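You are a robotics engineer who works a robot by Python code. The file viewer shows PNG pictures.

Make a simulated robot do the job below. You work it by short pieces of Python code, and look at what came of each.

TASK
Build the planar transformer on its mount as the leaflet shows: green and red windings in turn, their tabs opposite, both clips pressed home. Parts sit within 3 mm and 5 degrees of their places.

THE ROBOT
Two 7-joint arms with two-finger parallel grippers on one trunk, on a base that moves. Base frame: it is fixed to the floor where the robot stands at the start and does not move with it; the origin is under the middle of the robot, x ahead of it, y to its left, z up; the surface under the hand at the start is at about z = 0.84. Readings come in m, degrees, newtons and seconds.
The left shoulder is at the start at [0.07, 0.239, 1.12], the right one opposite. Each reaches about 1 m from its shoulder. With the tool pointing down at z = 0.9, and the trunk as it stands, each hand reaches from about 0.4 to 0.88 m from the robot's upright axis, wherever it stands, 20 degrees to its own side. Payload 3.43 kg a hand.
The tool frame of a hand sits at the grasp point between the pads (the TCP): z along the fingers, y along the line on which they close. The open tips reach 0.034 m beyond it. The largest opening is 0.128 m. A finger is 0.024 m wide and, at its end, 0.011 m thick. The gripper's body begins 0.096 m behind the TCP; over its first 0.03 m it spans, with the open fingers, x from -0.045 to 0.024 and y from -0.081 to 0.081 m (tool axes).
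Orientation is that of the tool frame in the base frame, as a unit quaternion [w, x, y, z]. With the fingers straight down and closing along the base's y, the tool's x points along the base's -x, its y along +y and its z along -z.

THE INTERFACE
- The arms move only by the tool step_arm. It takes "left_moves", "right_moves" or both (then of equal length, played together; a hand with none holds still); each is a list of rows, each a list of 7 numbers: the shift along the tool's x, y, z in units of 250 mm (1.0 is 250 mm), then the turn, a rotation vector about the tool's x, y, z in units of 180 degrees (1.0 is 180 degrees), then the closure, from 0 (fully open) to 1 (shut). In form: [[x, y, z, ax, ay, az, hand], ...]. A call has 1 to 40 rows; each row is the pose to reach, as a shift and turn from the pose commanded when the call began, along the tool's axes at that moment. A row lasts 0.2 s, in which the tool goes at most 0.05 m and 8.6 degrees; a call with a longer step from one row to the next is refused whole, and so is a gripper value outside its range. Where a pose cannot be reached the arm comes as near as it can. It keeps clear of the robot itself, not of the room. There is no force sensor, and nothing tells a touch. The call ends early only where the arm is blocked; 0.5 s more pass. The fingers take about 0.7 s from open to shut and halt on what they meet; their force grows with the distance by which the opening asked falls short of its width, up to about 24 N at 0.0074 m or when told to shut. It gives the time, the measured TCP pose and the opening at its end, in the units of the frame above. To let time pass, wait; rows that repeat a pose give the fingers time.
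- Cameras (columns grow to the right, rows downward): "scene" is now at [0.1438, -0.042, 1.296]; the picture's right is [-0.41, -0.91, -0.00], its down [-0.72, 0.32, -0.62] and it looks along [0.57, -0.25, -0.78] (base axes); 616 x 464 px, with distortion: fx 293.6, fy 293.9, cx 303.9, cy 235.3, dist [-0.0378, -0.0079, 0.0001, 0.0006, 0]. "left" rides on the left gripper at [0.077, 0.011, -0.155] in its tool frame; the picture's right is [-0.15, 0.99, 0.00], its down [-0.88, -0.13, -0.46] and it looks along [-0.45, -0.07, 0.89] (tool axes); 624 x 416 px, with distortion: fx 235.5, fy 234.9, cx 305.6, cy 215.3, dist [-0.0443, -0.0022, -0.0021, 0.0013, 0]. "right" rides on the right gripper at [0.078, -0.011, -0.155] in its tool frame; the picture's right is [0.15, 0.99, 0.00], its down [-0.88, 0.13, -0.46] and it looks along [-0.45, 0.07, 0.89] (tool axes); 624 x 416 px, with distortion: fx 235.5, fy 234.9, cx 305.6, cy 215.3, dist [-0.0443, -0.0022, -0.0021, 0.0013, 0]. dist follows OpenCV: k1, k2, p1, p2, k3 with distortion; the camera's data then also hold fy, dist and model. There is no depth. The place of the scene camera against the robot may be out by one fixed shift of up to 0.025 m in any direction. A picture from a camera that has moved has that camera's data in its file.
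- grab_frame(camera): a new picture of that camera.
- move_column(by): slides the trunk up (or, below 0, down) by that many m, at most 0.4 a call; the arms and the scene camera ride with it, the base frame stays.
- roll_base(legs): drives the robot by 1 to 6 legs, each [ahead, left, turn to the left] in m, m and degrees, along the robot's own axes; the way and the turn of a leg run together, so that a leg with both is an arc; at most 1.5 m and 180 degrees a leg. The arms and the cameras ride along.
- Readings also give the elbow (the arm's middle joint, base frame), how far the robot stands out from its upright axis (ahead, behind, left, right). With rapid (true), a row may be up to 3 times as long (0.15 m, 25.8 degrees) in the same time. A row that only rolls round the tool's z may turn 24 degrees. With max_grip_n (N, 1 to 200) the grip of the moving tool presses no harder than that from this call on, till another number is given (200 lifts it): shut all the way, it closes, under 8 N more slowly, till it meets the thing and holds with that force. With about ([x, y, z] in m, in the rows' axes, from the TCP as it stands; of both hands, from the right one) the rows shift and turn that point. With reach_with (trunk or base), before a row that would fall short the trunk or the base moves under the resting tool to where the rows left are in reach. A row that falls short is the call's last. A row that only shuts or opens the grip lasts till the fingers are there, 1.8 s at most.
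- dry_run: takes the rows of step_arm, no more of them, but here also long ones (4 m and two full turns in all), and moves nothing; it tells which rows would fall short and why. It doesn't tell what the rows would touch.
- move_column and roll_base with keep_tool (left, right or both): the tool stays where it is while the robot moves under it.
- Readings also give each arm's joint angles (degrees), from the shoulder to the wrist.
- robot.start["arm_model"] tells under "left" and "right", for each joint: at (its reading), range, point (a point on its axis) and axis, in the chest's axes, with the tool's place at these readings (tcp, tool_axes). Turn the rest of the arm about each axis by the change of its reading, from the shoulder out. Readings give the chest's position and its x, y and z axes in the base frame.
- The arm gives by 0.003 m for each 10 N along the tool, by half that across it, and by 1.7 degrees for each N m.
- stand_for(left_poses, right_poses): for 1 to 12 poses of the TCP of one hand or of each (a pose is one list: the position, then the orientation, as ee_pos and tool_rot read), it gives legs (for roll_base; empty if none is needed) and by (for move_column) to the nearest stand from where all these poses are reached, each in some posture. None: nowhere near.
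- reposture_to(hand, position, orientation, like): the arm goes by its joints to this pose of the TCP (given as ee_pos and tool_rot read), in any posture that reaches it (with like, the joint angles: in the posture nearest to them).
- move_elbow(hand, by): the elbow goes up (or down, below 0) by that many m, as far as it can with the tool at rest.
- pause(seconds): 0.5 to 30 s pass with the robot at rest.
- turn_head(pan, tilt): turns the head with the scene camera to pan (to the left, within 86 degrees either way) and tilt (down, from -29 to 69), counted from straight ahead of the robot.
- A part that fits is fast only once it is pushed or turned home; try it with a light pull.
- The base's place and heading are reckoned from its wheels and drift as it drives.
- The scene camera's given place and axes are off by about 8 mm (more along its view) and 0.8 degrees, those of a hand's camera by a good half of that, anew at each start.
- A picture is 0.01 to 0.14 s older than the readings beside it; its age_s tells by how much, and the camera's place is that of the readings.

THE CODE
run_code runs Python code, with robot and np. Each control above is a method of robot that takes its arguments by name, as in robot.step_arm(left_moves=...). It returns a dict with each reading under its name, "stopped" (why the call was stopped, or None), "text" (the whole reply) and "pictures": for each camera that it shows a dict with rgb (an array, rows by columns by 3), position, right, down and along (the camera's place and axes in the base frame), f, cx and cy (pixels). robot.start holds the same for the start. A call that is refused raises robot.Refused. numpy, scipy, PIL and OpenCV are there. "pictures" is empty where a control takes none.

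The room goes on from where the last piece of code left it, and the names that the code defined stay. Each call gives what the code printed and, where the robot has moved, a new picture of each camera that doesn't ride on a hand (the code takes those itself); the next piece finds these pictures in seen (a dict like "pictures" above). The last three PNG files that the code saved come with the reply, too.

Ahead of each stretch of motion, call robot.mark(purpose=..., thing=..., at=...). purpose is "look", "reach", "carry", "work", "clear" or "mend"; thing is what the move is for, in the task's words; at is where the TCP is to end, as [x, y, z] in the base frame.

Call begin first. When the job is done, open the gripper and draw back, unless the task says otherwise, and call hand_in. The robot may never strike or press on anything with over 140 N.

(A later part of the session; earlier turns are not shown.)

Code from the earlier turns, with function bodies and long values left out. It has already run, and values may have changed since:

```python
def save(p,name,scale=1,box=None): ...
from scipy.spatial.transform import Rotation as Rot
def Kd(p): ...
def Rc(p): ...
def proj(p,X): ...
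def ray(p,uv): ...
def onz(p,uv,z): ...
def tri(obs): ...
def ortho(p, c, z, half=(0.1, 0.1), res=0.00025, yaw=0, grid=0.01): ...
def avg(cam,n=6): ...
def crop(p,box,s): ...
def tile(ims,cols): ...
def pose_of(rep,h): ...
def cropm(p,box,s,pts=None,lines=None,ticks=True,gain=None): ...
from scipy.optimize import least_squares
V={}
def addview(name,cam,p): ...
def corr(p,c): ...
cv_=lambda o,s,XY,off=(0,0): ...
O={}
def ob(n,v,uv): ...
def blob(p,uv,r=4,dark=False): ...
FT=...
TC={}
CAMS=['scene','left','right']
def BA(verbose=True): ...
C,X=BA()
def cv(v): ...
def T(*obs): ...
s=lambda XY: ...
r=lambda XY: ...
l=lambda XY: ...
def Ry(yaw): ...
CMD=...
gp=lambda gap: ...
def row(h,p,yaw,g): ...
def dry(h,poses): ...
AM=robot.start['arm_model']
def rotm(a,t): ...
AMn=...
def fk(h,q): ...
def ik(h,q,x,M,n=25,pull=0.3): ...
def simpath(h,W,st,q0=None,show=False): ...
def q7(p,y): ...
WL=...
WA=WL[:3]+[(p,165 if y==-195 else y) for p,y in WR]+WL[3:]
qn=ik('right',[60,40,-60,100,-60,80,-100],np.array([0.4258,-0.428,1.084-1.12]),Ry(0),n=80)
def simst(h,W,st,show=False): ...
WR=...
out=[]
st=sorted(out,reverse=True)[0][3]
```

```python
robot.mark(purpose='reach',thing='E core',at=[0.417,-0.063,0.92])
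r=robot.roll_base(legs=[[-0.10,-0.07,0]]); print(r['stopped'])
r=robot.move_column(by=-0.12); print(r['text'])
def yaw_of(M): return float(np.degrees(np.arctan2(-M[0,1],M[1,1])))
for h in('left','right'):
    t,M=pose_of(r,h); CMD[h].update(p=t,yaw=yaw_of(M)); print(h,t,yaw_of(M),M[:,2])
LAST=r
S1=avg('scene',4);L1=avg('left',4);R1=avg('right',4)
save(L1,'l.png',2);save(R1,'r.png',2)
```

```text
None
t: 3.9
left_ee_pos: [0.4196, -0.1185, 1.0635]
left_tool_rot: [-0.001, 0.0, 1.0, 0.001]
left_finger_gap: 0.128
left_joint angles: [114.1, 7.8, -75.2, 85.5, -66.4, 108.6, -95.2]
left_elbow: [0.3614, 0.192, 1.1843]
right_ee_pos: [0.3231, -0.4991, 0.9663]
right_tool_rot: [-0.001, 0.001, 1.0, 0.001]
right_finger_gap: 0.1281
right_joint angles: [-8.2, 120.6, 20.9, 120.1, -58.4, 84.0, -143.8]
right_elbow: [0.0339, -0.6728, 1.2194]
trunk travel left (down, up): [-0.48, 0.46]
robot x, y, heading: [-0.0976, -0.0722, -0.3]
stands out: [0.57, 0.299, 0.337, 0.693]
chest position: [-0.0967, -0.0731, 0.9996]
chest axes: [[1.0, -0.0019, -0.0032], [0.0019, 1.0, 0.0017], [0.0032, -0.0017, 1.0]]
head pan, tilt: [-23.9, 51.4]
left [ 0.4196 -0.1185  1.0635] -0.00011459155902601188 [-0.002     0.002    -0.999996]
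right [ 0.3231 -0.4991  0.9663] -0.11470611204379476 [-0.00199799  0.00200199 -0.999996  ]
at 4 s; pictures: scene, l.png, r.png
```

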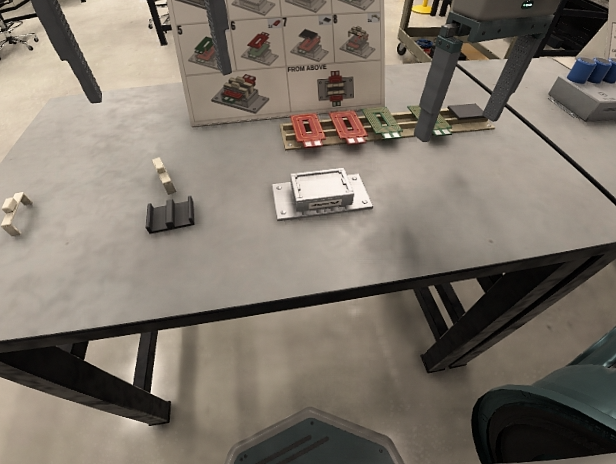

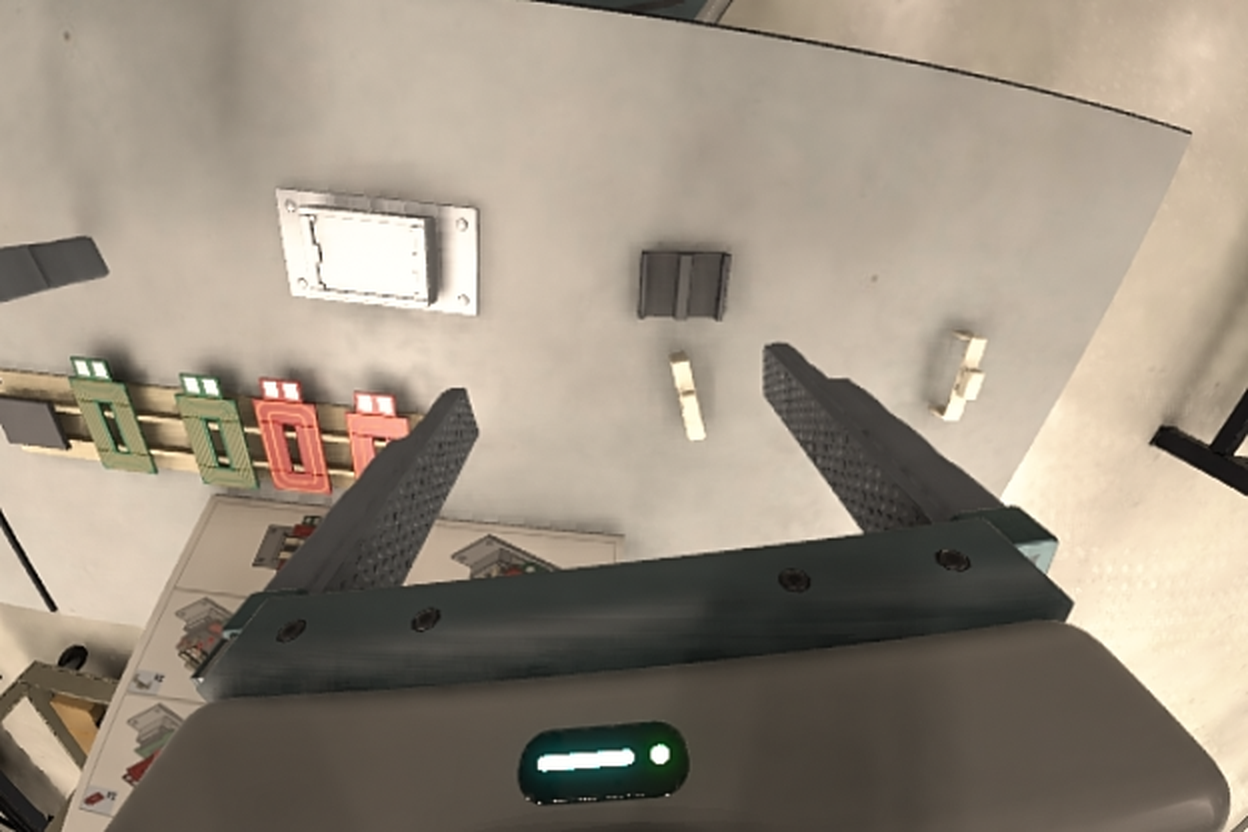

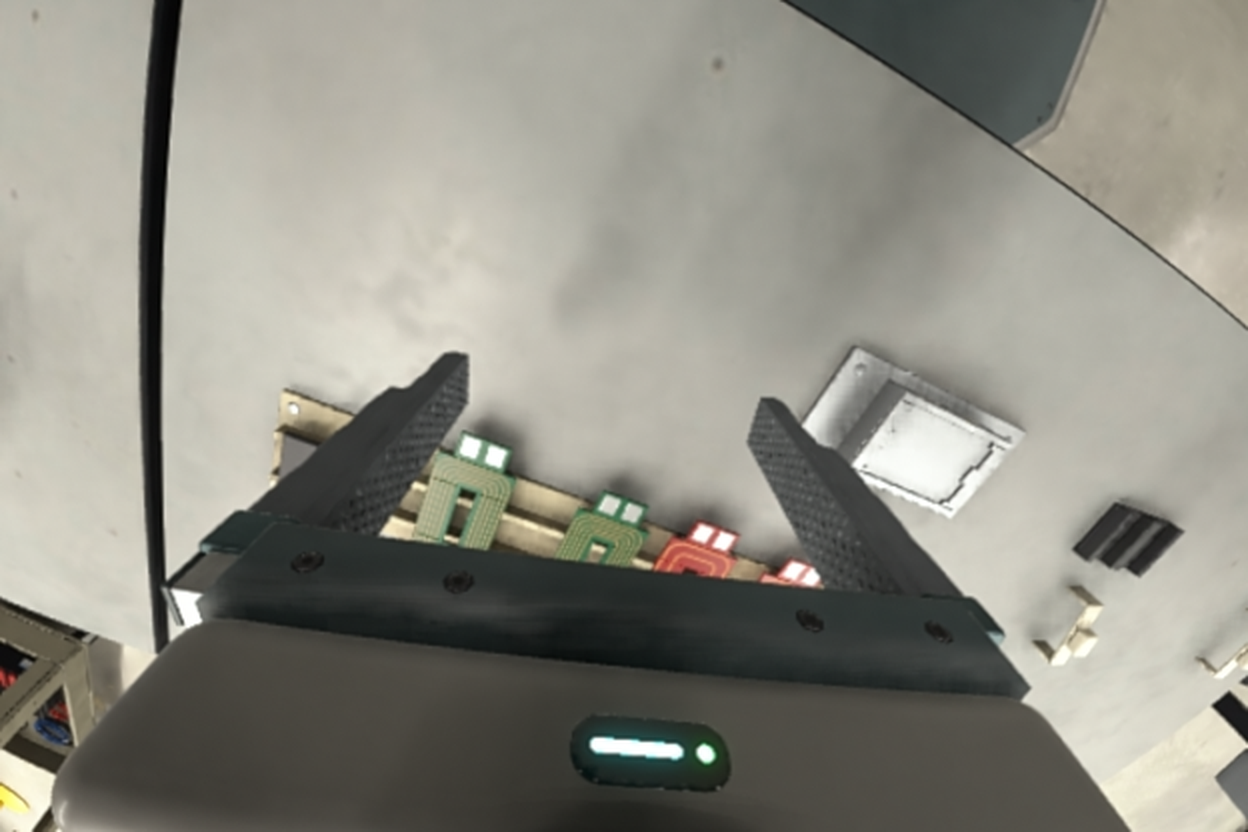

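```python
addview('S1','scene',S1);addview('L1','left',L1);addview('R1','right',R1)
def dry(h,poses):
    rows=[]
    for p,y in poses:
        rw=row(h,p,y,0); rw[5]=float(-(y-CMD[h]['yaw'])/180); rows.append(rw)
    r=robot.dry_run(**{h+'_moves':rows}); print(r['text']); return r
dry('left',WL); dry('right',WR[:4]+[((0.44,-0.32,0.95),-105),((0.413,-0.304,0.95),-195),((0.413,-0.304,0.895),-195),((0.44,-0.5,0.95),-105)]+WR[6:])
from scipy.ndimage import gaussian_filter1d
def plan(h,W,v=0.04,w=7.5,blend=0.012,nmin=3,tail=0):
    """W: list of (p,yaw,gap or None). Smooth rows through rounded corners."""
    c=CMD[h]; K=[np.r_[c['p'],c['yaw'],c['g']]]
    for p,y,g in W: K.append(np.r_[p,K[-1][3] if y is None else y,K[-1][4] if g is None else gp(g)])
    K=np.array(K); d=np.diff(K,axis=0)
    seg=np.maximum.reduce([np.linalg.norm(d[:,:3],axis=1)/v,abs(d[:,3])/w,abs(d[:,4])/0.25,np.full(len(d),1e-3)])
    s=np.r_[0,np.cumsum(seg)]; ds=0.01; sig=blend/v; pad=4*sig+0.1
    ss=np.arange(-pad,s[-1]+pad,ds); D=np.stack([np.interp(ss,s,K[:,i]) for i in range(5)],1)
    D=gaussian_filter1d(D,sig/ds,axis=0,mode='nearest'); D[0]=K[0];D[-1]=K[-1]
    dd=np.diff(D,axis=0); a=np.r_[0,np.cumsum(np.maximum.reduce([np.linalg.norm(dd[:,:3],axis=1)/v,abs(dd[:,3])/w,abs(dd[:,4])/0.25])+1e-9)]
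    n=max(nmin,int(np.ceil(a[-1]+2))); ra=min(2,n/2); tt=np.linspace(0,n,2001); vel=np.minimum(1,np.minimum(tt,n-tt)/ra); u=np.cumsum(vel); u=(u-u[0])/(u[-1]-u[0])
    aa=np.interp(np.arange(1,n+1),tt,u)*a[-1]
    P=np.stack([np.interp(aa,a,D[:,i]) for i in range(5)],1); P[-1]=K[-1]
    return np.vstack([P]+[P[-1:]]*tail)
def rows_of(h,P):
    out=[]
    for k in P:
        rw=row(h,k[:3],k[3],float(np.clip(k[4],0,1))); rw[5]=float(-(k[3]-CMD[h]['yaw'])/180); out.append(rw)
    return out
def report(r,h):
    t,M=pose_of(r,h); c=CMD[h]
    print(h,'t',r['t'],'stopped',r['stopped'],'pos',t,'err mm',np.round((t-c['p'])*1000,1),'yaw err',round((yaw_of(M)-c['yaw']+180)%360-180,2),'tilt',np.round(np.degrees(M[:2,2]),2),'gap',r[h+'_finger_gap'],'q',r[h+'_joint angles'])
def play(PP,**kw):
    global LAST
    n=max(len(P) for P in PP.values())
    PP={h:np.vstack([P]+[P[-1:]]*(n-len(P))) for h,P in PP.items()}
    r=robot.step_arm(**{h+'_moves':rows_of(h,P) for h,P in PP.items()},**kw); LAST=r
    for h,P in PP.items():
        CMD[h].update(p=P[-1,:3].copy(),yaw=float(P[-1,3]),g=float(P[-1,4])); report(r,h)
    if r['stopped'] or 'short' in r['text']: print(r['text'])
    return r
def go(h,W,grip=None,**kw):
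    return play({h:plan(h,W,**kw)},**({'max_grip_n':grip} if grip else {}))
def snap(name,cam,n=3):
    p=avg(cam,n); addview(name,cam,p)
    if cam!='scene': V[name]['tool']=pose_of(LAST,cam); V[name]['gap']=LAST[cam+'_finger_gap']; V[name]['cmd']=dict(CMD[cam])
    return V[name]
print(np.round(plan('left',[((0.417,-0.0633,0.95),-10,0.09),((0.417,-0.0633,0.915),None,None)]),3))
```

```text
every row is in reach
every row is in reach
[[  0.419  -0.115   1.056  -0.638   0.019]
 [  0.419  -0.104   1.035  -2.548   0.076]
 [  0.418  -0.09    1.006  -5.092   0.151]
 [  0.418  -0.076   0.977  -7.634   0.227]
 [  0.417  -0.065   0.947  -9.718   0.288]
 [  0.417  -0.063   0.923  -9.998   0.297]
 [  0.417  -0.063   0.915 -10.      0.297]]
at 4 s; pictures: scene
```

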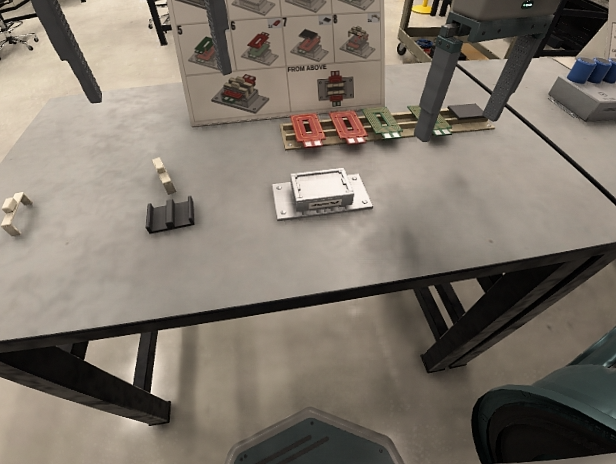

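```python
from scipy.sparse import lil_matrix
def adj(p,Cc,J=None,B=None):
    q=corr(p,Cc)
    if J is not None:   # jitter in base axes about the camera
        Q=Rot.from_rotvec(J[3:]).as_matrix(); q['position']=q['position']+J[:3]
        for k in('right','down','along'): q[k]=Q@q[k]
    if B is not None:
        Q=Rot.from_rotvec([0,0,B[2]]).as_matrix(); q['position']=Q@q['position']+[B[0],B[1],0]
        for k in('right','down','along'): q[k]=Q@q[k]
    return q
JIT={};B0=np.zeros(3)
def cv(v): return adj(V[v],C[V[v]['cam']],JIT.get(v),B0 if v[1:]=='0' else None)
SIG={}
def BA(verbose=True,js=(0.0003,0.0015)):
    global C,X,JIT,B0,TW
    names=[n for n in O if len(O[n])>1]; vs=[v for v in V if any(v in O[n] for n in names)]
    X0=[X[n] if n in X else tri([(cv(v),uv) for v,uv in O[n].items()])[0] for n in names]
    iv=22; ip=iv+6*len(vs)
    ob_={v:([i for i,n in enumerate(names) if v in O[n]],np.array([O[n][v] for n in names if v in O[n]]),np.array([SIG.get(n[:3],0.45) for n in names if v in O[n]])) for v in vs}
    def res(x):
        Cc={c:x[6*i:6*i+6] for i,c in enumerate(CAMS)}; r=[Cc['scene']/np.array([.015]*3+[.012]*3)]
        for h in('left','right'):
            r.append(Cc[h]/np.array([.003]*3+[.006]*3))
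            w=x[18]; P=[[w,-.064,.034],[-w,-.064,.034],[w,.064,.034],[-w,.064,.034]]
            r.append(((proj(corr(TC[h],Cc[h]),P)-FT[h])/0.6).ravel())
        r.append(x[19:22]/[.004,.004,.01]); PX=x[ip:].reshape(-1,3)
        for k,v in enumerate(vs):
            J=x[iv+6*k:iv+6*k+6]; r.append(J/np.array([js[0]]*3+[js[1]]*3))
            idx,uv,sg=ob_[v]
            e=((proj(adj(V[v],Cc[V[v]['cam']],J,x[19:22] if v[1:]=='0' else None),PX[idx])-uv)/sg[:,None]).ravel()
            r.append(np.sign(e)*np.sqrt(8*(np.sqrt(1+e*e/4)-1)))
        return np.concatenate(r)
    x0=np.r_[np.ravel([C[c] for c in CAMS]),.0114,B0,np.ravel([JIT.get(v,np.zeros(6)) for v in vs]),np.ravel(X0)]
    s=least_squares(res,x0,x_scale=0.001,max_nfev=12); x=s.x
    C={c:x[6*i:6*i+6] for i,c in enumerate(CAMS)}; B0=x[19:22]; TW=x[18]
    JIT={v:x[iv+6*k:iv+6*k+6] for k,v in enumerate(vs)}; X.update({n:x[ip+3*i:ip+3*i+3] for i,n in enumerate(names)})
    sd=np.sqrt(np.diag(np.linalg.pinv(s.jac.T@s.jac)))
    print('cost',round(s.cost,1),len(s.fun),len(x),'w',round(x[18],4),'B0',np.round(B0,4))
    for i,c in enumerate(CAMS): print(c,np.round(C[c][:3]*1000,1),np.round(np.degrees(C[c][3:]),2),'sd',np.round(sd[6*i:6*i+3]*1000,1),np.round(np.degrees(sd[6*i+3:6*i+6]),2))
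    if verbose:
        for v in vs: print(v,np.round(JIT[v][:3]*1000,1),np.round(np.degrees(JIT[v][3:]),2))
        for i,n in enumerate(names): print(n,np.round(X[n],4),np.round(sd[ip+3*i:ip+3*i+3]*1000,1),{v:round(float(np.linalg.norm(proj(cv(v),X[n])[0]-uv)),1) for v,uv in O[n].items()})
SIG={'pad':0.2,'spe':0.3}
def auto(v,names,sh=(0,0),show=True):
    p=cv(v); ims=[]
    for n in names:
        uv=proj(p,X[n])[0]+sh; d=(X[n]-p['position'])@p['along']
        if d<0.02 or not(10<uv[0]<p['rgb'].shape[1]-10 and 10<uv[1]<p['rgb'].shape[0]-10): continue
        if n.startswith('pad'): q=blob(p,uv,int(min(14,max(4,0.010*p['f']/d))))
        elif n.startswith('spe'): q=blob(p,uv,int(max(3,0.005*p['f']/d)),True)
        ob(n,v,q); print(v,n,np.round(q-uv,1),end='; ')
    print()
pads=['pad%d'%i for i in range(8)]
auto('S1',pads[:6]+['speck']);auto('L1',pads+['speck']);auto('R1',pads[2:])
ims=[]
for v in('S1','L1','R1'):
    uv=proj(cv(v),[X[n] for n in X if n[0] in 'ms' and n!='speck']); a=uv.min(0).astype(int)-8
    ims.append(cropm(V[v],(a[0],a[1],a[0]+125,a[1]+(100 if v=='R1' else 80)),6,pts=uv))
save(tile(ims,2),'a.png')
```

```text
S1 pad0 [ 0.3 -0.2]; S1 pad1 [ 0.4 -0.2]; S1 pad2 [ 0.3 -0.2]; S1 pad3 [ 0.4 -0.2]; S1 pad4 [ 0.6 -0. ]; S1 pad5 [ 0.6 -0.1]; S1 speck [-0.1 -0.3]; 
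L1 pad0 [-0.3 -0. ]; L1 pad1 [-0.3  0.1]; L1 pad2 [-0.4 -0. ]; L1 pad3 [-0.5  0. ]; L1 pad4 [-0.7 -0.2]; L1 pad5 [-0.7 -0.2]; L1 pad6 [-1.1 -0.2]; L1 pad7 [-1. -0.]; L1 speck [ 0.3 -0.3]; 
R1 pad2 [0.5 0.1]; R1 pad3 [0.4 0.1]; R1 pad4 [ 0.5 -0.2]; R1 pad5 [ 0.6 -0. ]; R1 pad6 [1.  0.2]; R1 pad7 [1.  0.1];
at 4 s; pictures: a.png
```

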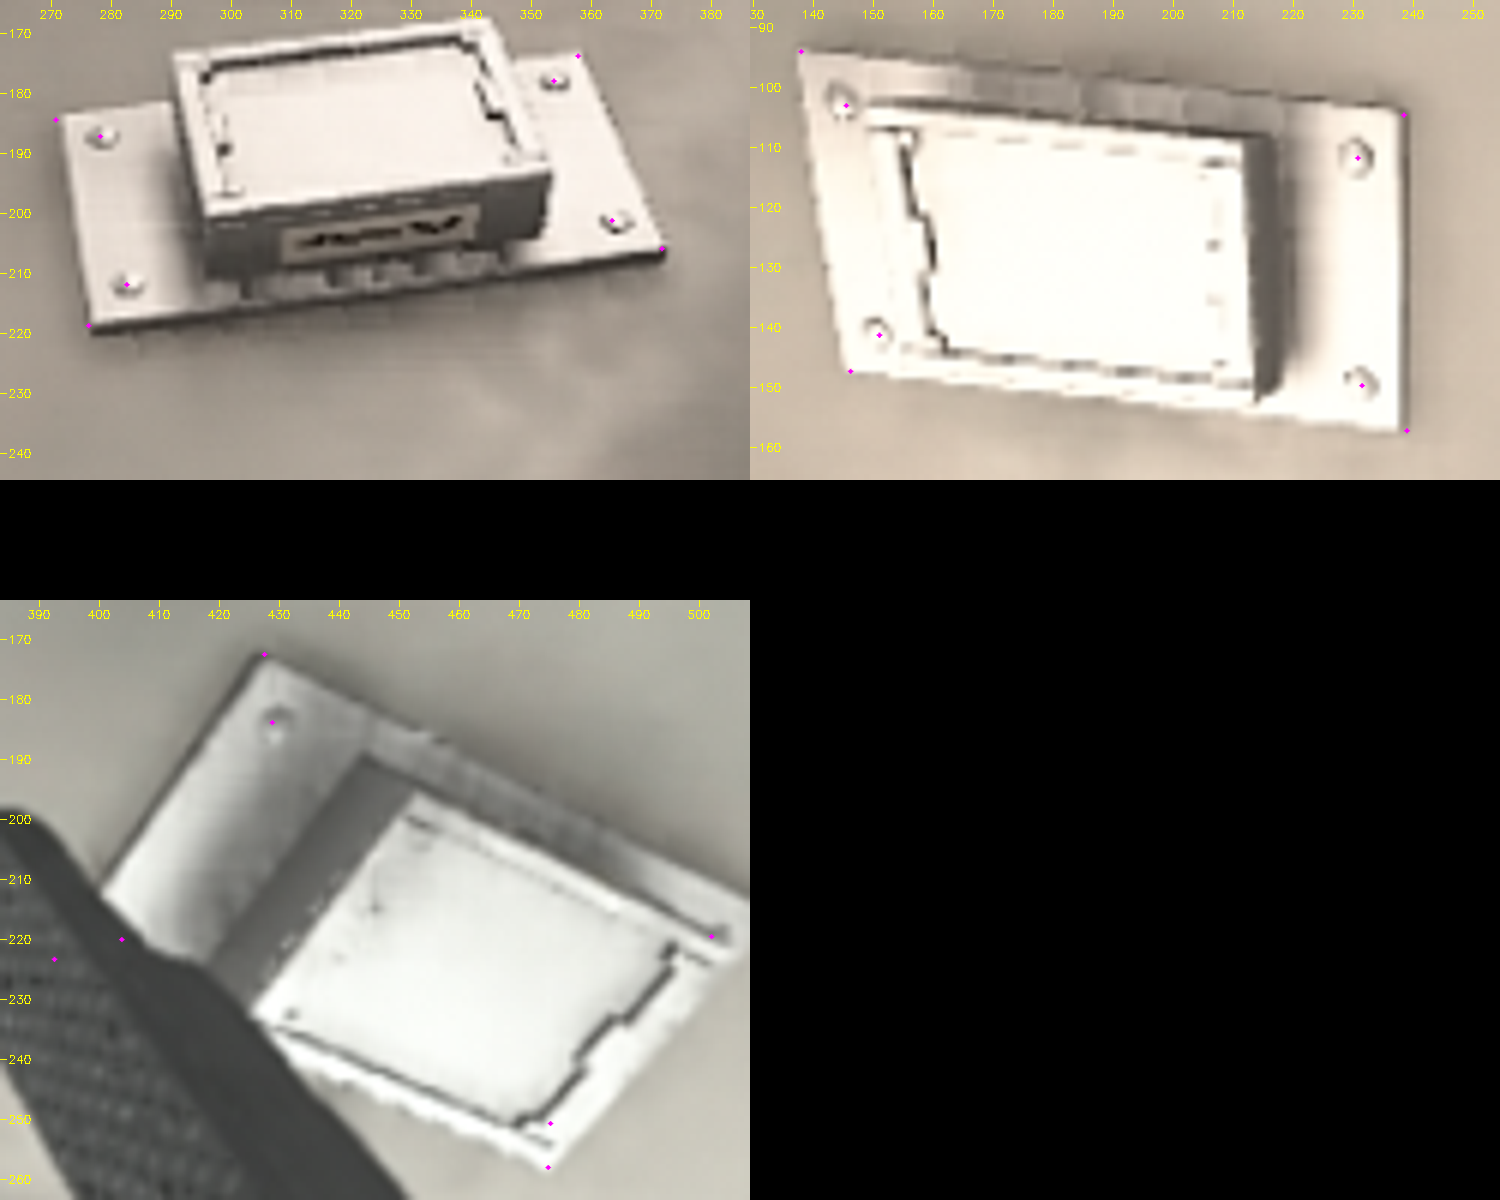

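```python
for n,XY in dict(sFL=(101,136),sFR=(554,81),sNR=(616,221),sNL=(127,285)).items(): ob(n,'S1',cv_((262,165),6,XY))
uv=proj(cv('S1'),[X[n] for n in X if n[0] in 'ms' and n!='speck']); aS=uv.min(0).astype(int)-8
uv=proj(cv('L1'),[X[n] for n in X if n[0] in 'ms' and n!='speck']); aL=uv.min(0).astype(int)-8
uv=proj(cv('R1'),[X[n] for n in X if n[0] in 'ms' and n!='speck']); aR=uv.min(0).astype(int)-8
for n,XY in dict(sFL=(101,136),sFR=(554,81),sNR=(616,221),sNL=(127,285)).items(): ob(n,'S1',cv_(aS,6,XY))
for n,XY in dict(sNR=(843,104),sNL=(1356,158),sFL=(1360,384),sFR=(877,333),mNR=(798,50),mFL=(1404,433)).items(): ob(n,'L1',cv_(aL,6,XY,(750,0)))
ob('sNR','R1',cv_(aR,6,(276,723),(0,600)))
ob('speck2','L1',blob(L1,(33,17.5),4,True)); ob('speck2','R1',blob(R1,(358.5,32),5,True))
BA(False)
robot.mark(purpose='reach',thing='E core',at=[0.417,-0.063,0.915])
go('left',[((0.417,-0.0633,0.95),-10,0.09),((0.417,-0.0633,0.915),None,None)])
p=snap('L2','left'); save(p,'l.png',2)
```

```text
cost 26.6 241 112 w 0.0116 B0 [-0.0002  0.0006 -0.0005]
scene [ 3.9 -5.8 14.8] [0.27 0.2  1.08] sd [1.5 2.1 1.1] [0.26 0.17 0.15]
left [-2.  -1.5  0. ] [-0.44  0.29  0.11] sd [0.7 0.8 0.7] [0.21 0.16 0.11]
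right [-1.5 -0.7 -4.6] [ 0.53  0.14 -0.28] sd [0.8 0.9 0.8] [0.22 0.18 0.13]
left t 6.5 stopped None pos [ 0.4165 -0.0644  0.9166] err mm [-0.5 -1.1  1.6] yaw err -0.1 tilt [-0.08  0.35] gap 0.0897 q [108.2, 18.3, -88.5, 105.1, -71.6, 92.5, -102.6]
at 7 s; pictures: scene, l.png
```

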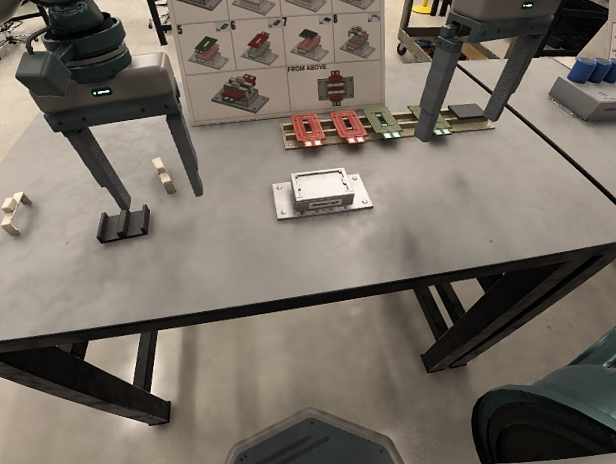

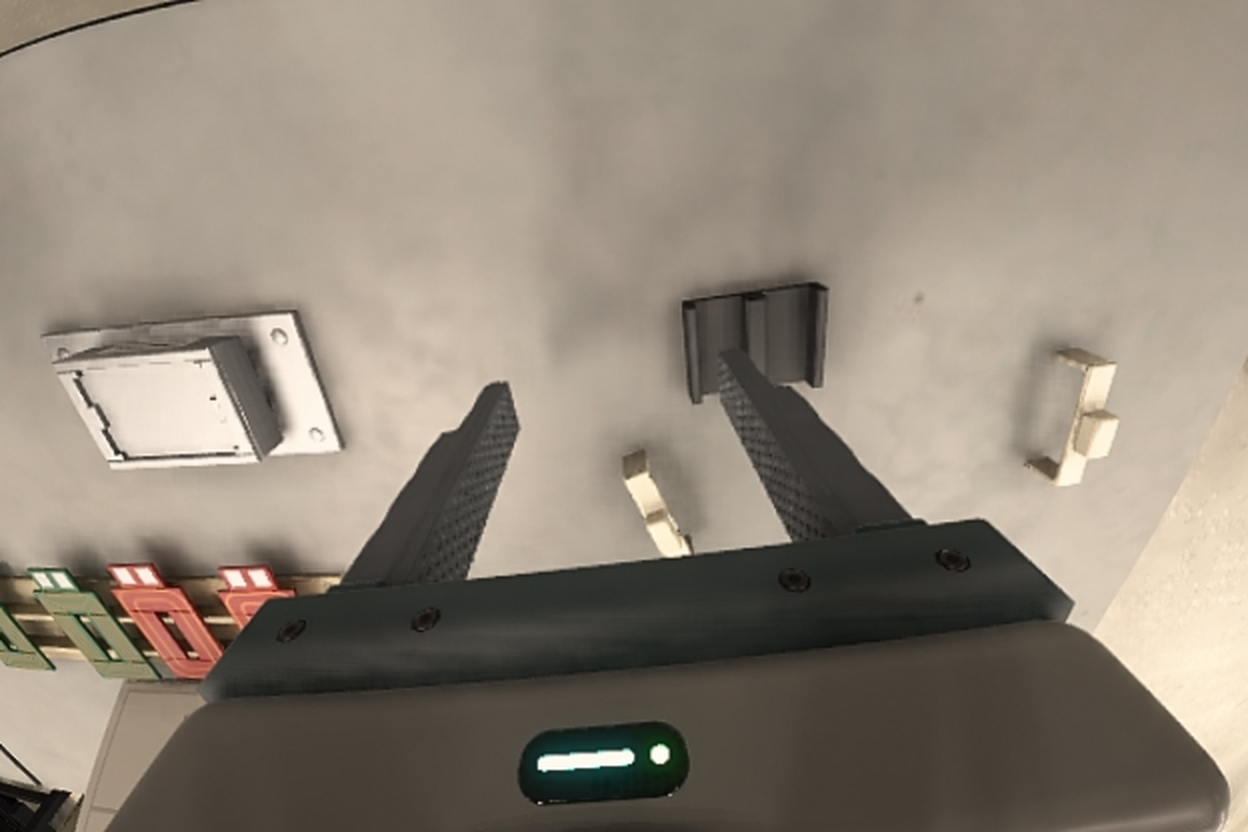

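```python
snap('S2','scene'); snap('L2b','left'); snap('R2','right')
print('change between pictures',np.abs(V['L2b']['rgb'].astype(int)-V['L2']['rgb'])[130:210,330:420].mean())
del V['L2b']
auto('L2',pads[:6]+['speck']); auto('S2',pads[:6]+['speck'])
ims=[]
uv=proj(cv('L2'),[X[n] for n in X if n[0] in 'ms' and n[:3]!='spe'])
save(tile([cropm(V['L2'],(15,145,180,245),8,pts=uv),cropm(V['L2'],(325,130,425,215),8,gain=(20,180))],1),'a.png')
save(tile([ortho(cv(v),(0.41,0.0),0.85,(0.05,0.05),0.0002,yaw=-10) for v in('S2','L2','R2')],3),'b.png')
```

```text
change between pictures 7.42337962962963
L2 pad0 [-0.4  0.9]; L2 pad1 [-0.7  0.7]; L2 pad2 [-0.7  1.1]; L2 pad3 [-0.8  0.9]; L2 pad4 [-0.8  0.9]; L2 pad5 [-0.8  0.8]; L2 speck [-0.   2.2]; 
S2 pad0 [ 0.3 -0. ]; S2 pad1 [ 0.4 -0. ]; S2 pad2 [ 0.2 -0.3]; S2 pad3 [ 0.1 -0.2]; S2 pad4 [ 0.1 -0.2]; S2 pad5 [ 0.5 -0.1]; S2 speck [ 0.4 -0.2];
at 7 s; pictures: a.png, b.png
```

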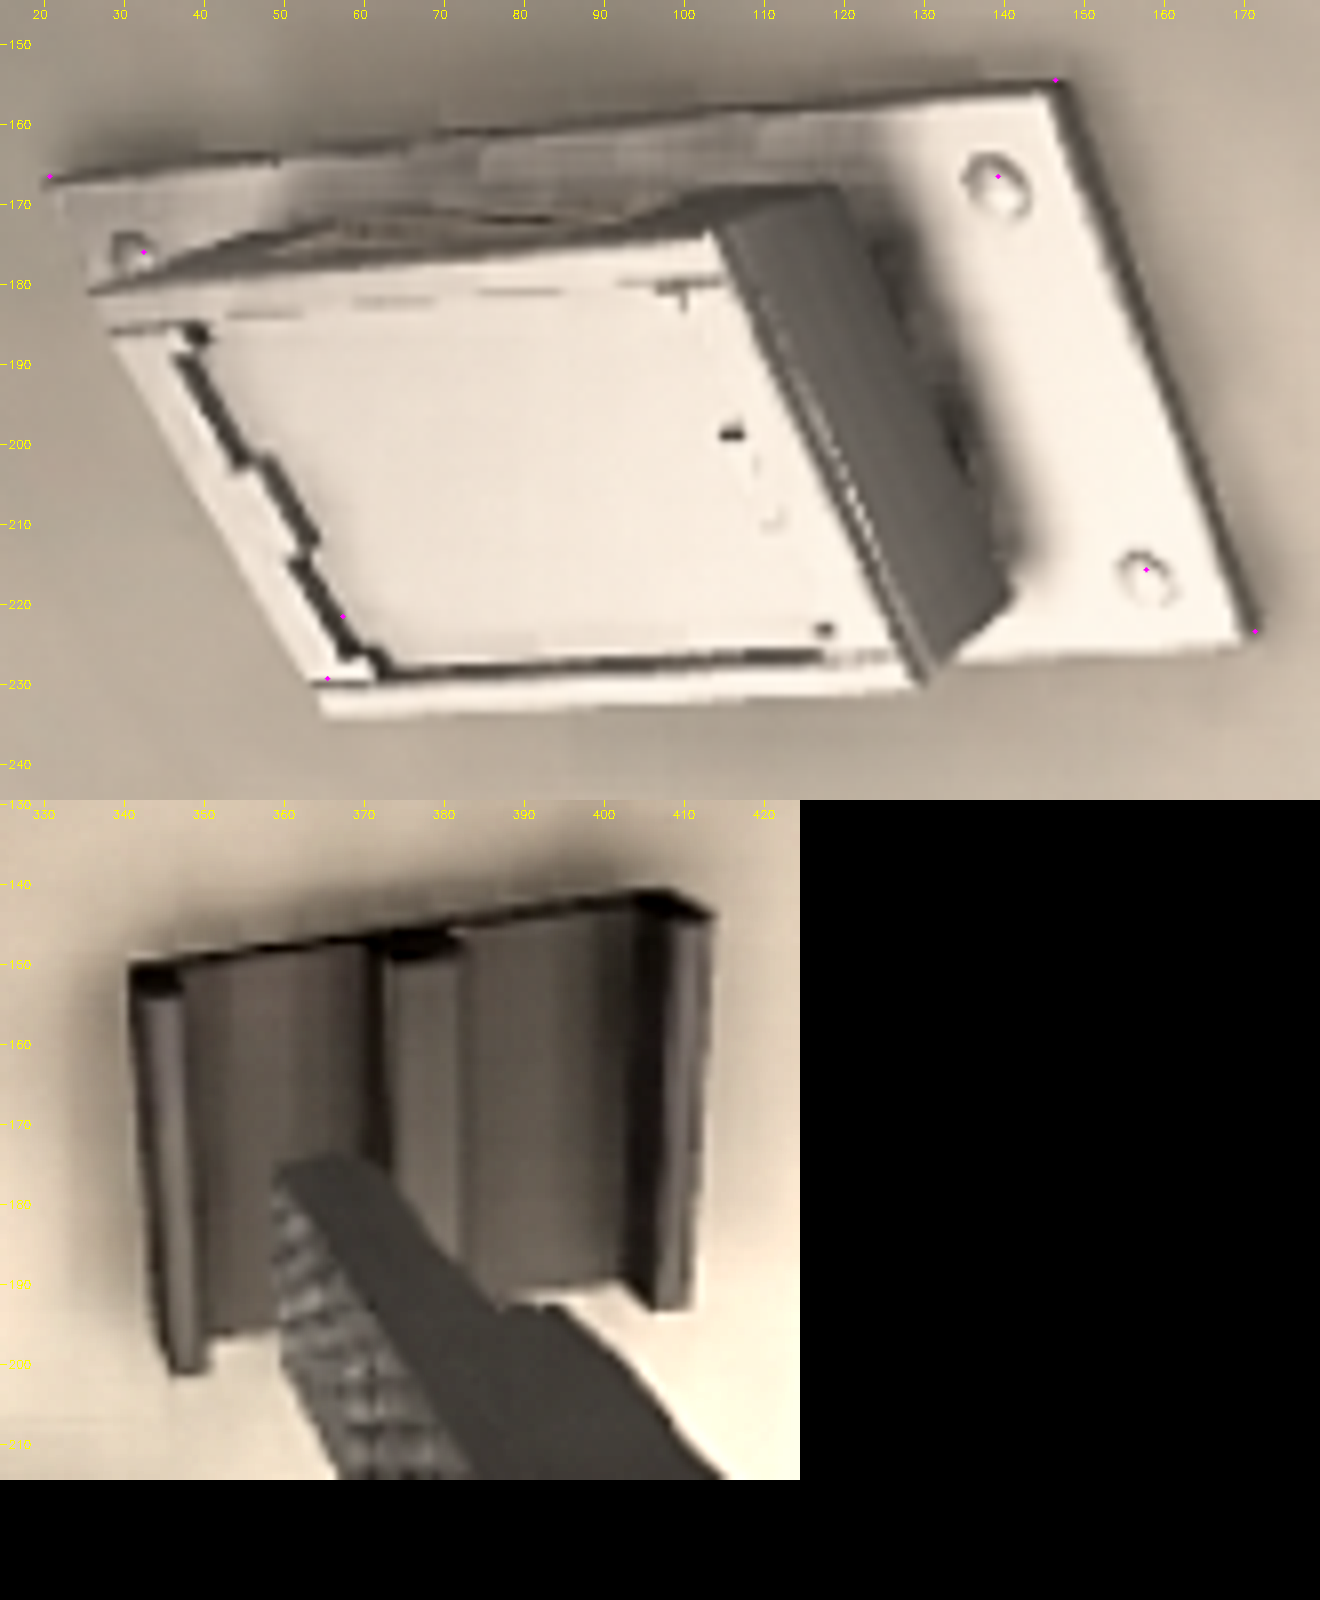

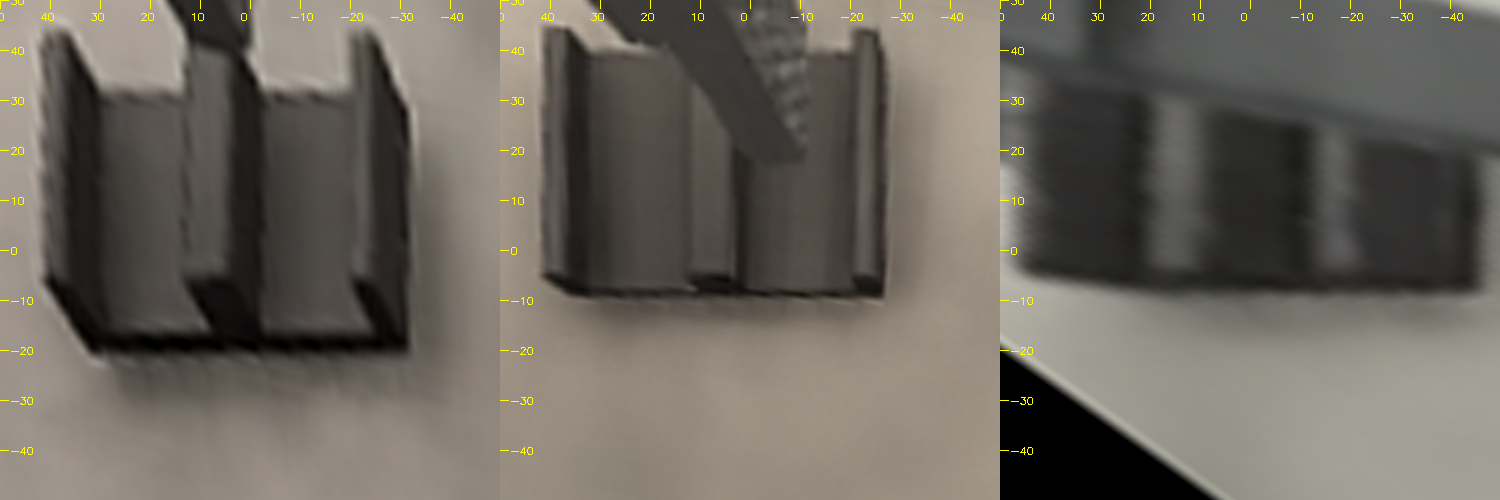

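```python
old=V['L2']
a=robot.grab_frame(camera='left'); print(a['text'], a['taken'])
p=snap('L2','left',4)
print(np.abs(p['rgb'].astype(int)-old['rgb'])[130:210,330:420].mean(), p['position']-old['position'], p['along']-old['along'], p['rgb'].mean(), old['rgb'].mean())
auto('L2',pads[:6]+['speck'])
for v in ('L1','L2'):
    t,M=(V[v]['tool'] if 'tool' in V[v] else pose_of(r,'left')); print((V[v]['position']-t)@M, np.round(Rc(V[v])@M,4))
uv=proj(cv('L2'),[X[n] for n in X if n[0] in 'ms' and n[:3]!='spe'])
save(tile([cropm(V['L2'],(15,145,180,245),8,pts=uv),cropm(V['L2'],(325,130,425,215),8,gain=(20,180))],1),'a.png')
```

```text
taken 
3.252175925925926 [0. 0. 0.] [0. 0. 0.] 136.1962267833662 131.8942744288297
L2 pad0 [-0.4  0.9]; L2 pad1 [-0.7  0.7]; L2 pad2 [-0.7  1.1]; L2 pad3 [-0.8  0.9]; L2 pad4 [-0.8  0.9]; L2 pad5 [-0.8  0.8]; L2 speck [-0.   2.2]; 
[ 0.07741302  0.01111302 -0.15642357] [[-1.474e-01  9.891e-01  4.000e-04]
 [-8.806e-01 -1.311e-01 -4.553e-01]
 [-4.503e-01 -6.750e-02  8.904e-01]]
[ 0.07769112  0.01060243 -0.15594578] [[-1.484e-01  9.889e-01 -2.000e-04]
 [-8.794e-01 -1.321e-01 -4.575e-01]
 [-4.526e-01 -6.770e-02  8.892e-01]]
at 7 s; pictures: a.png
```

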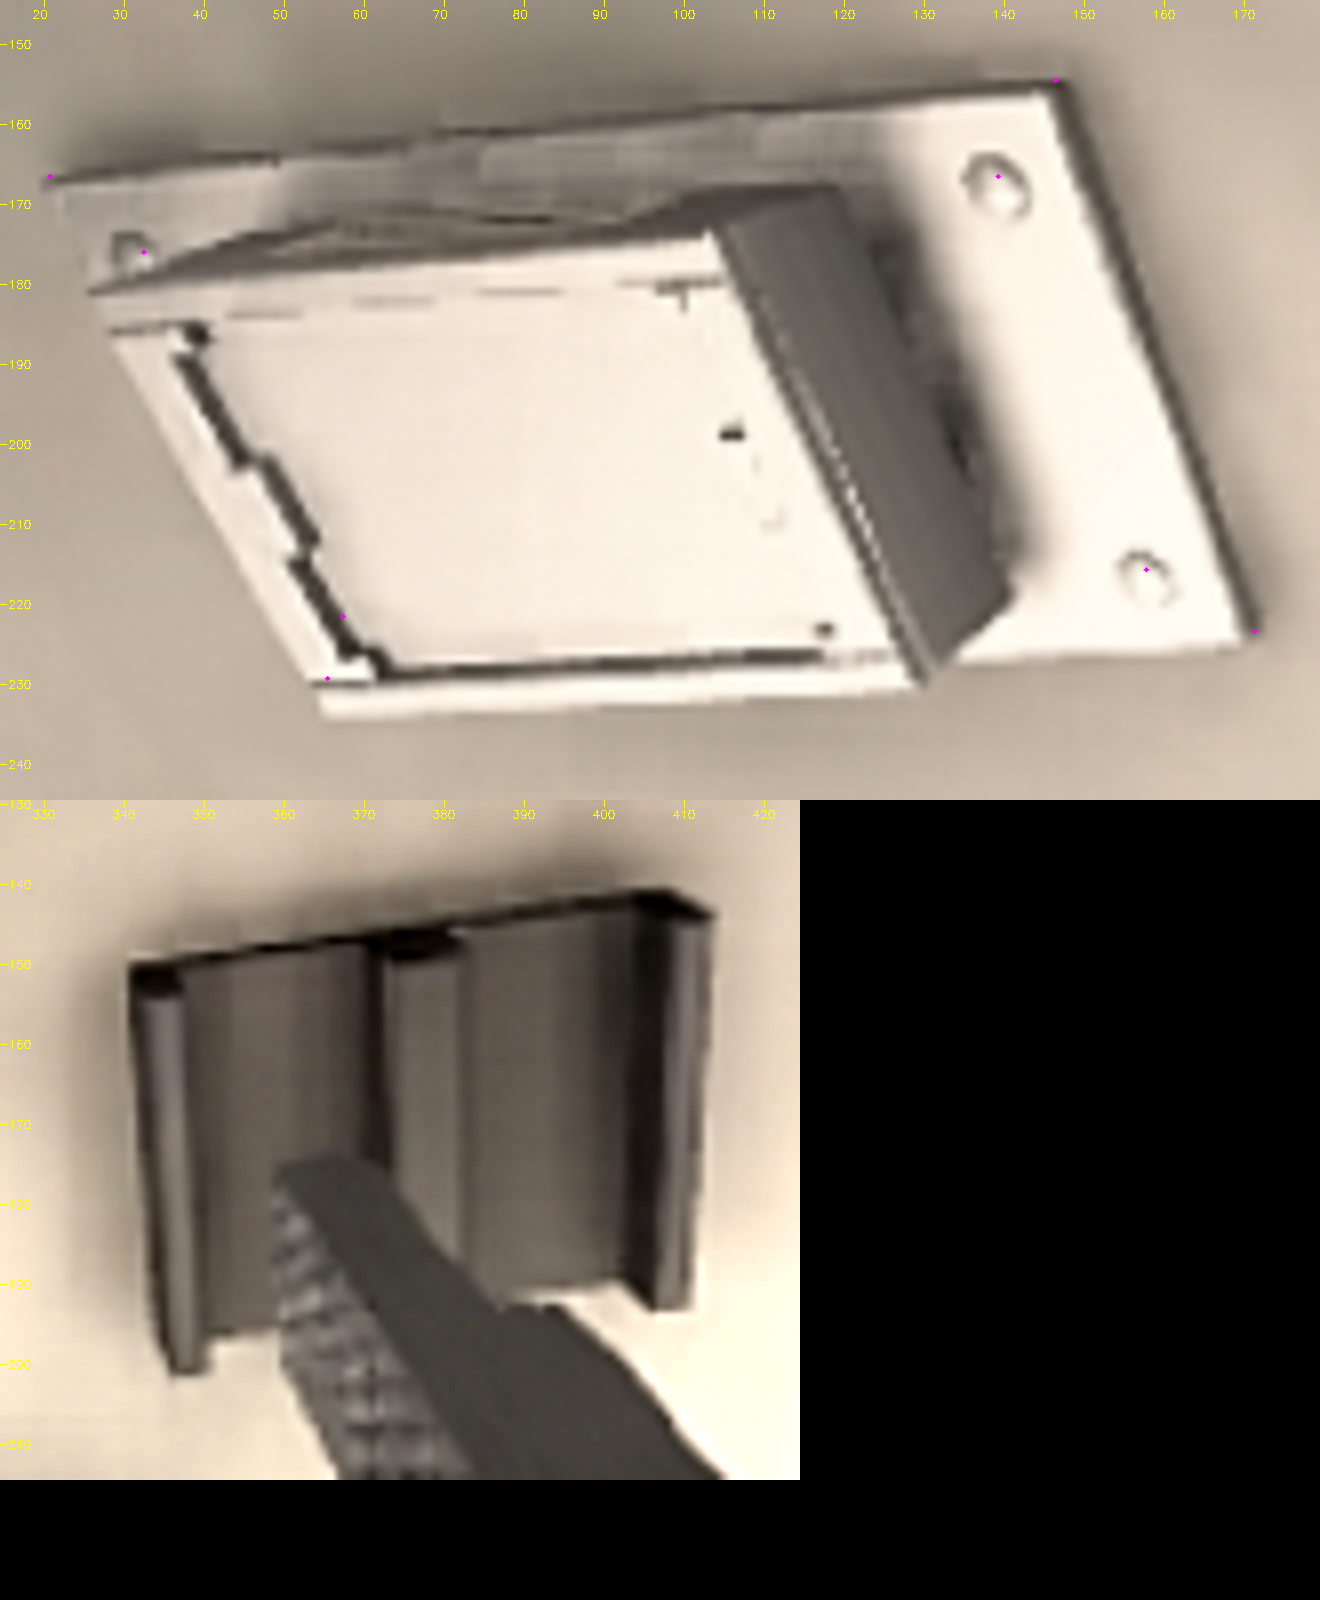

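```python
for n,XY in dict(sNL=(998,187),sFL=(1148,579),mNL=(1046,95),mFL=(1246,645),mNR=(47,188),bNL=(710,231),bFL=(916,689),bFR=(327,718),bNR=(87,295)).items(): ob(n,'L2',cv_((15,145),8,XY))
for n,XY in dict(bFL=(194,135),bFR=(518,90),bNR=(614,283),bNL=(260,340)).items(): ob(n,'S0',cv_((325,230),7,XY))
for n,XY in dict(bFL=(172,55),bFR=(487,17),bNR=(552,169),bNL=(205,215)).items(): ob(n,'S1',cv_(aS,6,XY))
for n,XY in dict(bFL=(1256,403),bNL=(1241,141)).items(): ob(n,'L1',cv_(aL,6,XY,(750,0)))
for n,XY in dict(bFR=(251,1015),bNR=(415,792)).items(): ob(n,'R1',cv_(aR,6,XY,(0,600)))
BA(True,js=(0.0006,0.002))
save(tile([ortho(cv(v),(0.4306,0.0045),z,(0.04,0.045),0.00018,yaw=-10) for z in(0.850,0.853) for v in('S2','L2','R2')],3),'b.png')
```

```text
cost 47.2 323 136 w 0.0116 B0 [ 0.0001  0.0004 -0.0011]
scene [ 3.4 -5.7 14.9] [0.33 0.24 1.19] sd [1.4 1.9 1. ] [0.24 0.17 0.15]
left [-2.  -1.8 -0.1] [-0.51  0.27  0.21] sd [0.7 0.7 0.7] [0.18 0.15 0.11]
right [-1.4 -0.6 -4.5] [ 0.55  0.12 -0.12] sd [0.8 0.9 0.8] [0.22 0.18 0.13]
S0 [-0.1 -0.1  0.1] [-0.03 -0.01 -0.04]
L0 [ 0.2 -0.1  0.4] [-0.07 -0.04 -0.01]
R0 [-0.1  0.2 -0.2] [0.02 0.04 0.07]
S1 [ 0.1  0.1 -0.1] [ 0.02 -0.    0.01]
L1 [ 0.4 -0.2 -0.1] [ 0.01 -0.11 -0.03]
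R1 [-0.2  0.1  0.3] [ 0.02  0.05 -0.01]
L2 [-0.3  0.  -0.4] [0.03 0.04 0.08]
S2 [ 0.  0. -0.] [ 0.02 -0.    0.01]
mFL [ 0.4157 -0.2271  0.8423] [0.7 0.7 1.1] {'S0': 0.4, 'R0': 0.2, 'L0': 0.5, 'L1': 0.3, 'L2': 0.3}
mFR [ 0.3758 -0.3713  0.8415] [0.8 0.8 1.4] {'S0': 0.2, 'R0': 0.1, 'L0': 0.1}
mNR [ 0.3008 -0.35    0.8415] [0.7 0.8 1.1] {'S0': 0.6, 'R0': 0.2, 'L0': 0.1, 'L1': 0.1, 'L2': 0.3}
mNL [ 0.3401 -0.2068  0.8423] [0.7 0.7 1.1] {'S0': 0.2, 'R0': 0.1, 'L0': 0.6, 'L2': 0.3}
sFL [ 0.4019 -0.2346  0.8429] [0.7 0.7 1.1] {'S0': 0.3, 'R0': 0.1, 'L0': 0.3, 'S1': 0.1, 'L1': 0.3, 'L2': 0.3}
sFR [ 0.3682 -0.3581  0.8428] [0.8 0.8 1.2] {'S0': 0.6, 'R0': 0.4, 'L0': 0.3, 'S1': 0.2, 'L1': 0.1}
sNR [ 0.3142 -0.3433  0.8424] [0.7 0.7 1. ] {'S0': 0.4, 'R0': 0.3, 'L0': 0.2, 'S1': 0.3, 'L1': 0.1, 'R1': 0.2}
sNL [ 0.3478 -0.22    0.8426] [0.7 0.7 1. ] {'S0': 0.2, 'R0': 0.3, 'L0': 0.0, 'S1': 0.1, 'L1': 0.2, 'L2': 0.1}
pad0 [ 0.4745 -0.323   0.8557] [0.7 0.6 1. ] {'S0': 0.1, 'R0': 0.0, 'L0': 0.1, 'S1': 0.1, 'L1': 0.0, 'L2': 0.1, 'S2': 0.1}
pad1 [ 0.4701 -0.3395  0.8555] [0.7 0.6 1. ] {'S0': 0.1, 'R0': 0.1, 'L0': 0.0, 'S1': 0.1, 'L1': 0.2, 'L2': 0.3, 'S2': 0.1}
pad2 [ 0.4498 -0.3997  0.8555] [0.7 0.7 1. ] {'S0': 0.1, 'R0': 0.1, 'L0': 0.1, 'S1': 0.1, 'L1': 0.0, 'R1': 0.1, 'L2': 0.0, 'S2': 0.1}
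pad3 [ 0.4454 -0.4161  0.8553] [0.7 0.7 1. ] {'S0': 0.1, 'R0': 0.1, 'L0': 0.0, 'S1': 0.0, 'L1': 0.0, 'R1': 0.1, 'L2': 0.1, 'S2': 0.2}
pad4 [ 0.4349 -0.4694  0.8553] [0.8 0.7 1.1] {'S0': 0.1, 'R0': 0.1, 'L0': 0.1, 'S1': 0.1, 'L1': 0.1, 'R1': 0.1, 'L2': 0.0, 'S2': 0.1}
pad5 [ 0.4304 -0.4859  0.8551] [0.8 0.7 1.1] {'S0': 0.0, 'R0': 0.1, 'L0': 0.2, 'S1': 0.0, 'L1': 0.1, 'R1': 0.1, 'L2': 0.0, 'S2': 0.2}
pad6 [ 0.4034 -0.5652  0.8551] [0.9 0.8 1.3] {'S0': 0.1, 'R0': 0.1, 'L1': 0.0, 'R1': 0.1}
pad7 [ 0.399  -0.5817  0.8549] [1.  0.9 1.3] {'S0': 0.1, 'R0': 0.1, 'L1': 0.1, 'R1': 0.1}
speck [0.435  0.0905 0.837 ] [1.  0.9 1.6] {'S0': 0.1, 'L0': 0.2, 'R0': 0.4, 'S1': 0.1, 'L1': 0.2, 'L2': 0.2, 'S2': 0.0}
speck2 [ 0.173  -0.469   0.8368] [0.9 0.8 1.3] {'L1': 0.2, 'R1': 0.1}
bNL [ 0.3398 -0.2384  0.8661] [0.6 0.8 1.1] {'L2': 0.3, 'S0': 0.5, 'S1': 0.2, 'L1': 0.3}
bFL [ 0.3992 -0.2551  0.8654] [0.7 0.8 1.2] {'L2': 0.3, 'S0': 0.1, 'S1': 0.3, 'L1': 0.6}
bFR [ 0.3747 -0.3373  0.8671] [0.7 0.7 1. ] {'L2': 1.1, 'S0': 0.1, 'S1': 0.2, 'R1': 2.8}
bNR [ 0.3175 -0.3236  0.8658] [0.7 0.7 0.9] {'L2': 0.1, 'S0': 0.1, 'S1': 0.3, 'R1': 0.1}
at 7 s; pictures: b.png
```

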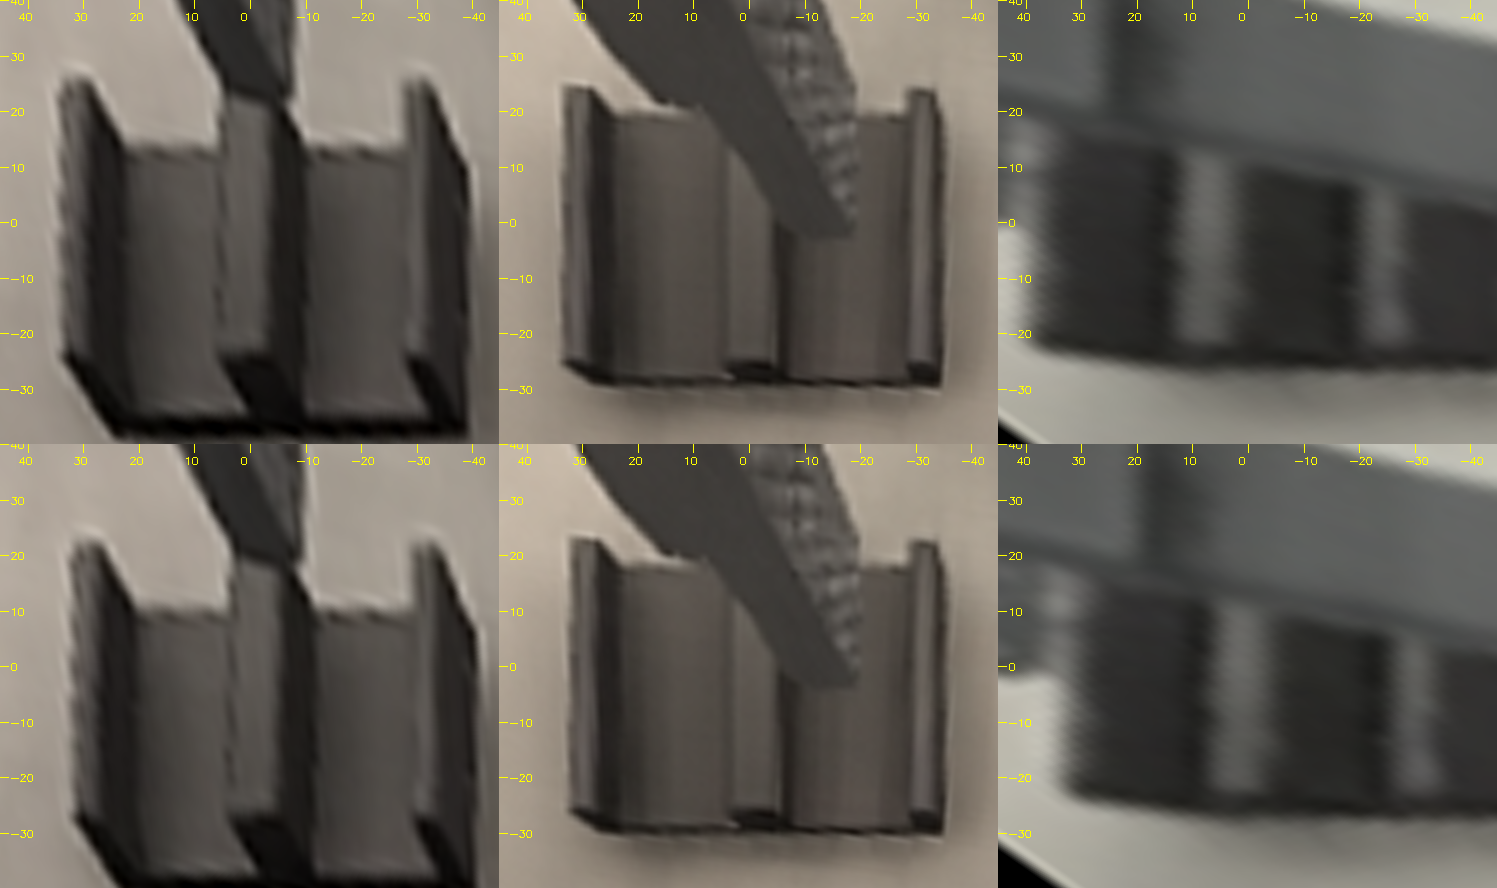

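```python
del O['bFR']['R1']
def est(v):
    p=cv(v); h=p['cam']; q=corr(TC[h],C[h]); M=Rc(p).T@np.linalg.inv(Rc(q)).T
    return p['position']-M@q['position'],M
t,M=est('L2'); print(t,yaw_of(M),np.degrees(M[:2,2]))
CMD['left']['p']=CMD['left']['p']+[-0.0005,-0.001,0.0016]
robot.mark(purpose='reach',thing='E core',at=[0.429,0.0035,0.878])
go('left',[((0.4291,0.0035,0.910),-10,0.09),((0.4291,0.0035,0.878),None,None)],v=0.03,blend=0.008)
p=snap('L3','left'); save(p,'l.png',2)
t,M=est('L3'); print(t,yaw_of(M),np.degrees(M[:2,2]))
save(ortho(cv('L3'),t,0.853,(0.04,0.06),0.00012,yaw=-10),'b.png')
```

```text
[ 0.41569442 -0.06487665  0.9172927 ] -10.141407603748968 [0.02566628 0.28475115]
left t 8.2 stopped None pos [0.4298 0.0051 0.8777] err mm [ 0.7  1.6 -0.3] yaw err -0.1 tilt [-0.08  0.35] gap 0.0897 q [104.5, 27.4, -90.6, 110.2, -75.9, 91.5, -107.1]
[0.42953118 0.00582447 0.87859287] -10.070728766305905 [-0.13126807  0.30300112]
at 8 s; pictures: scene, l.png, b.png
```

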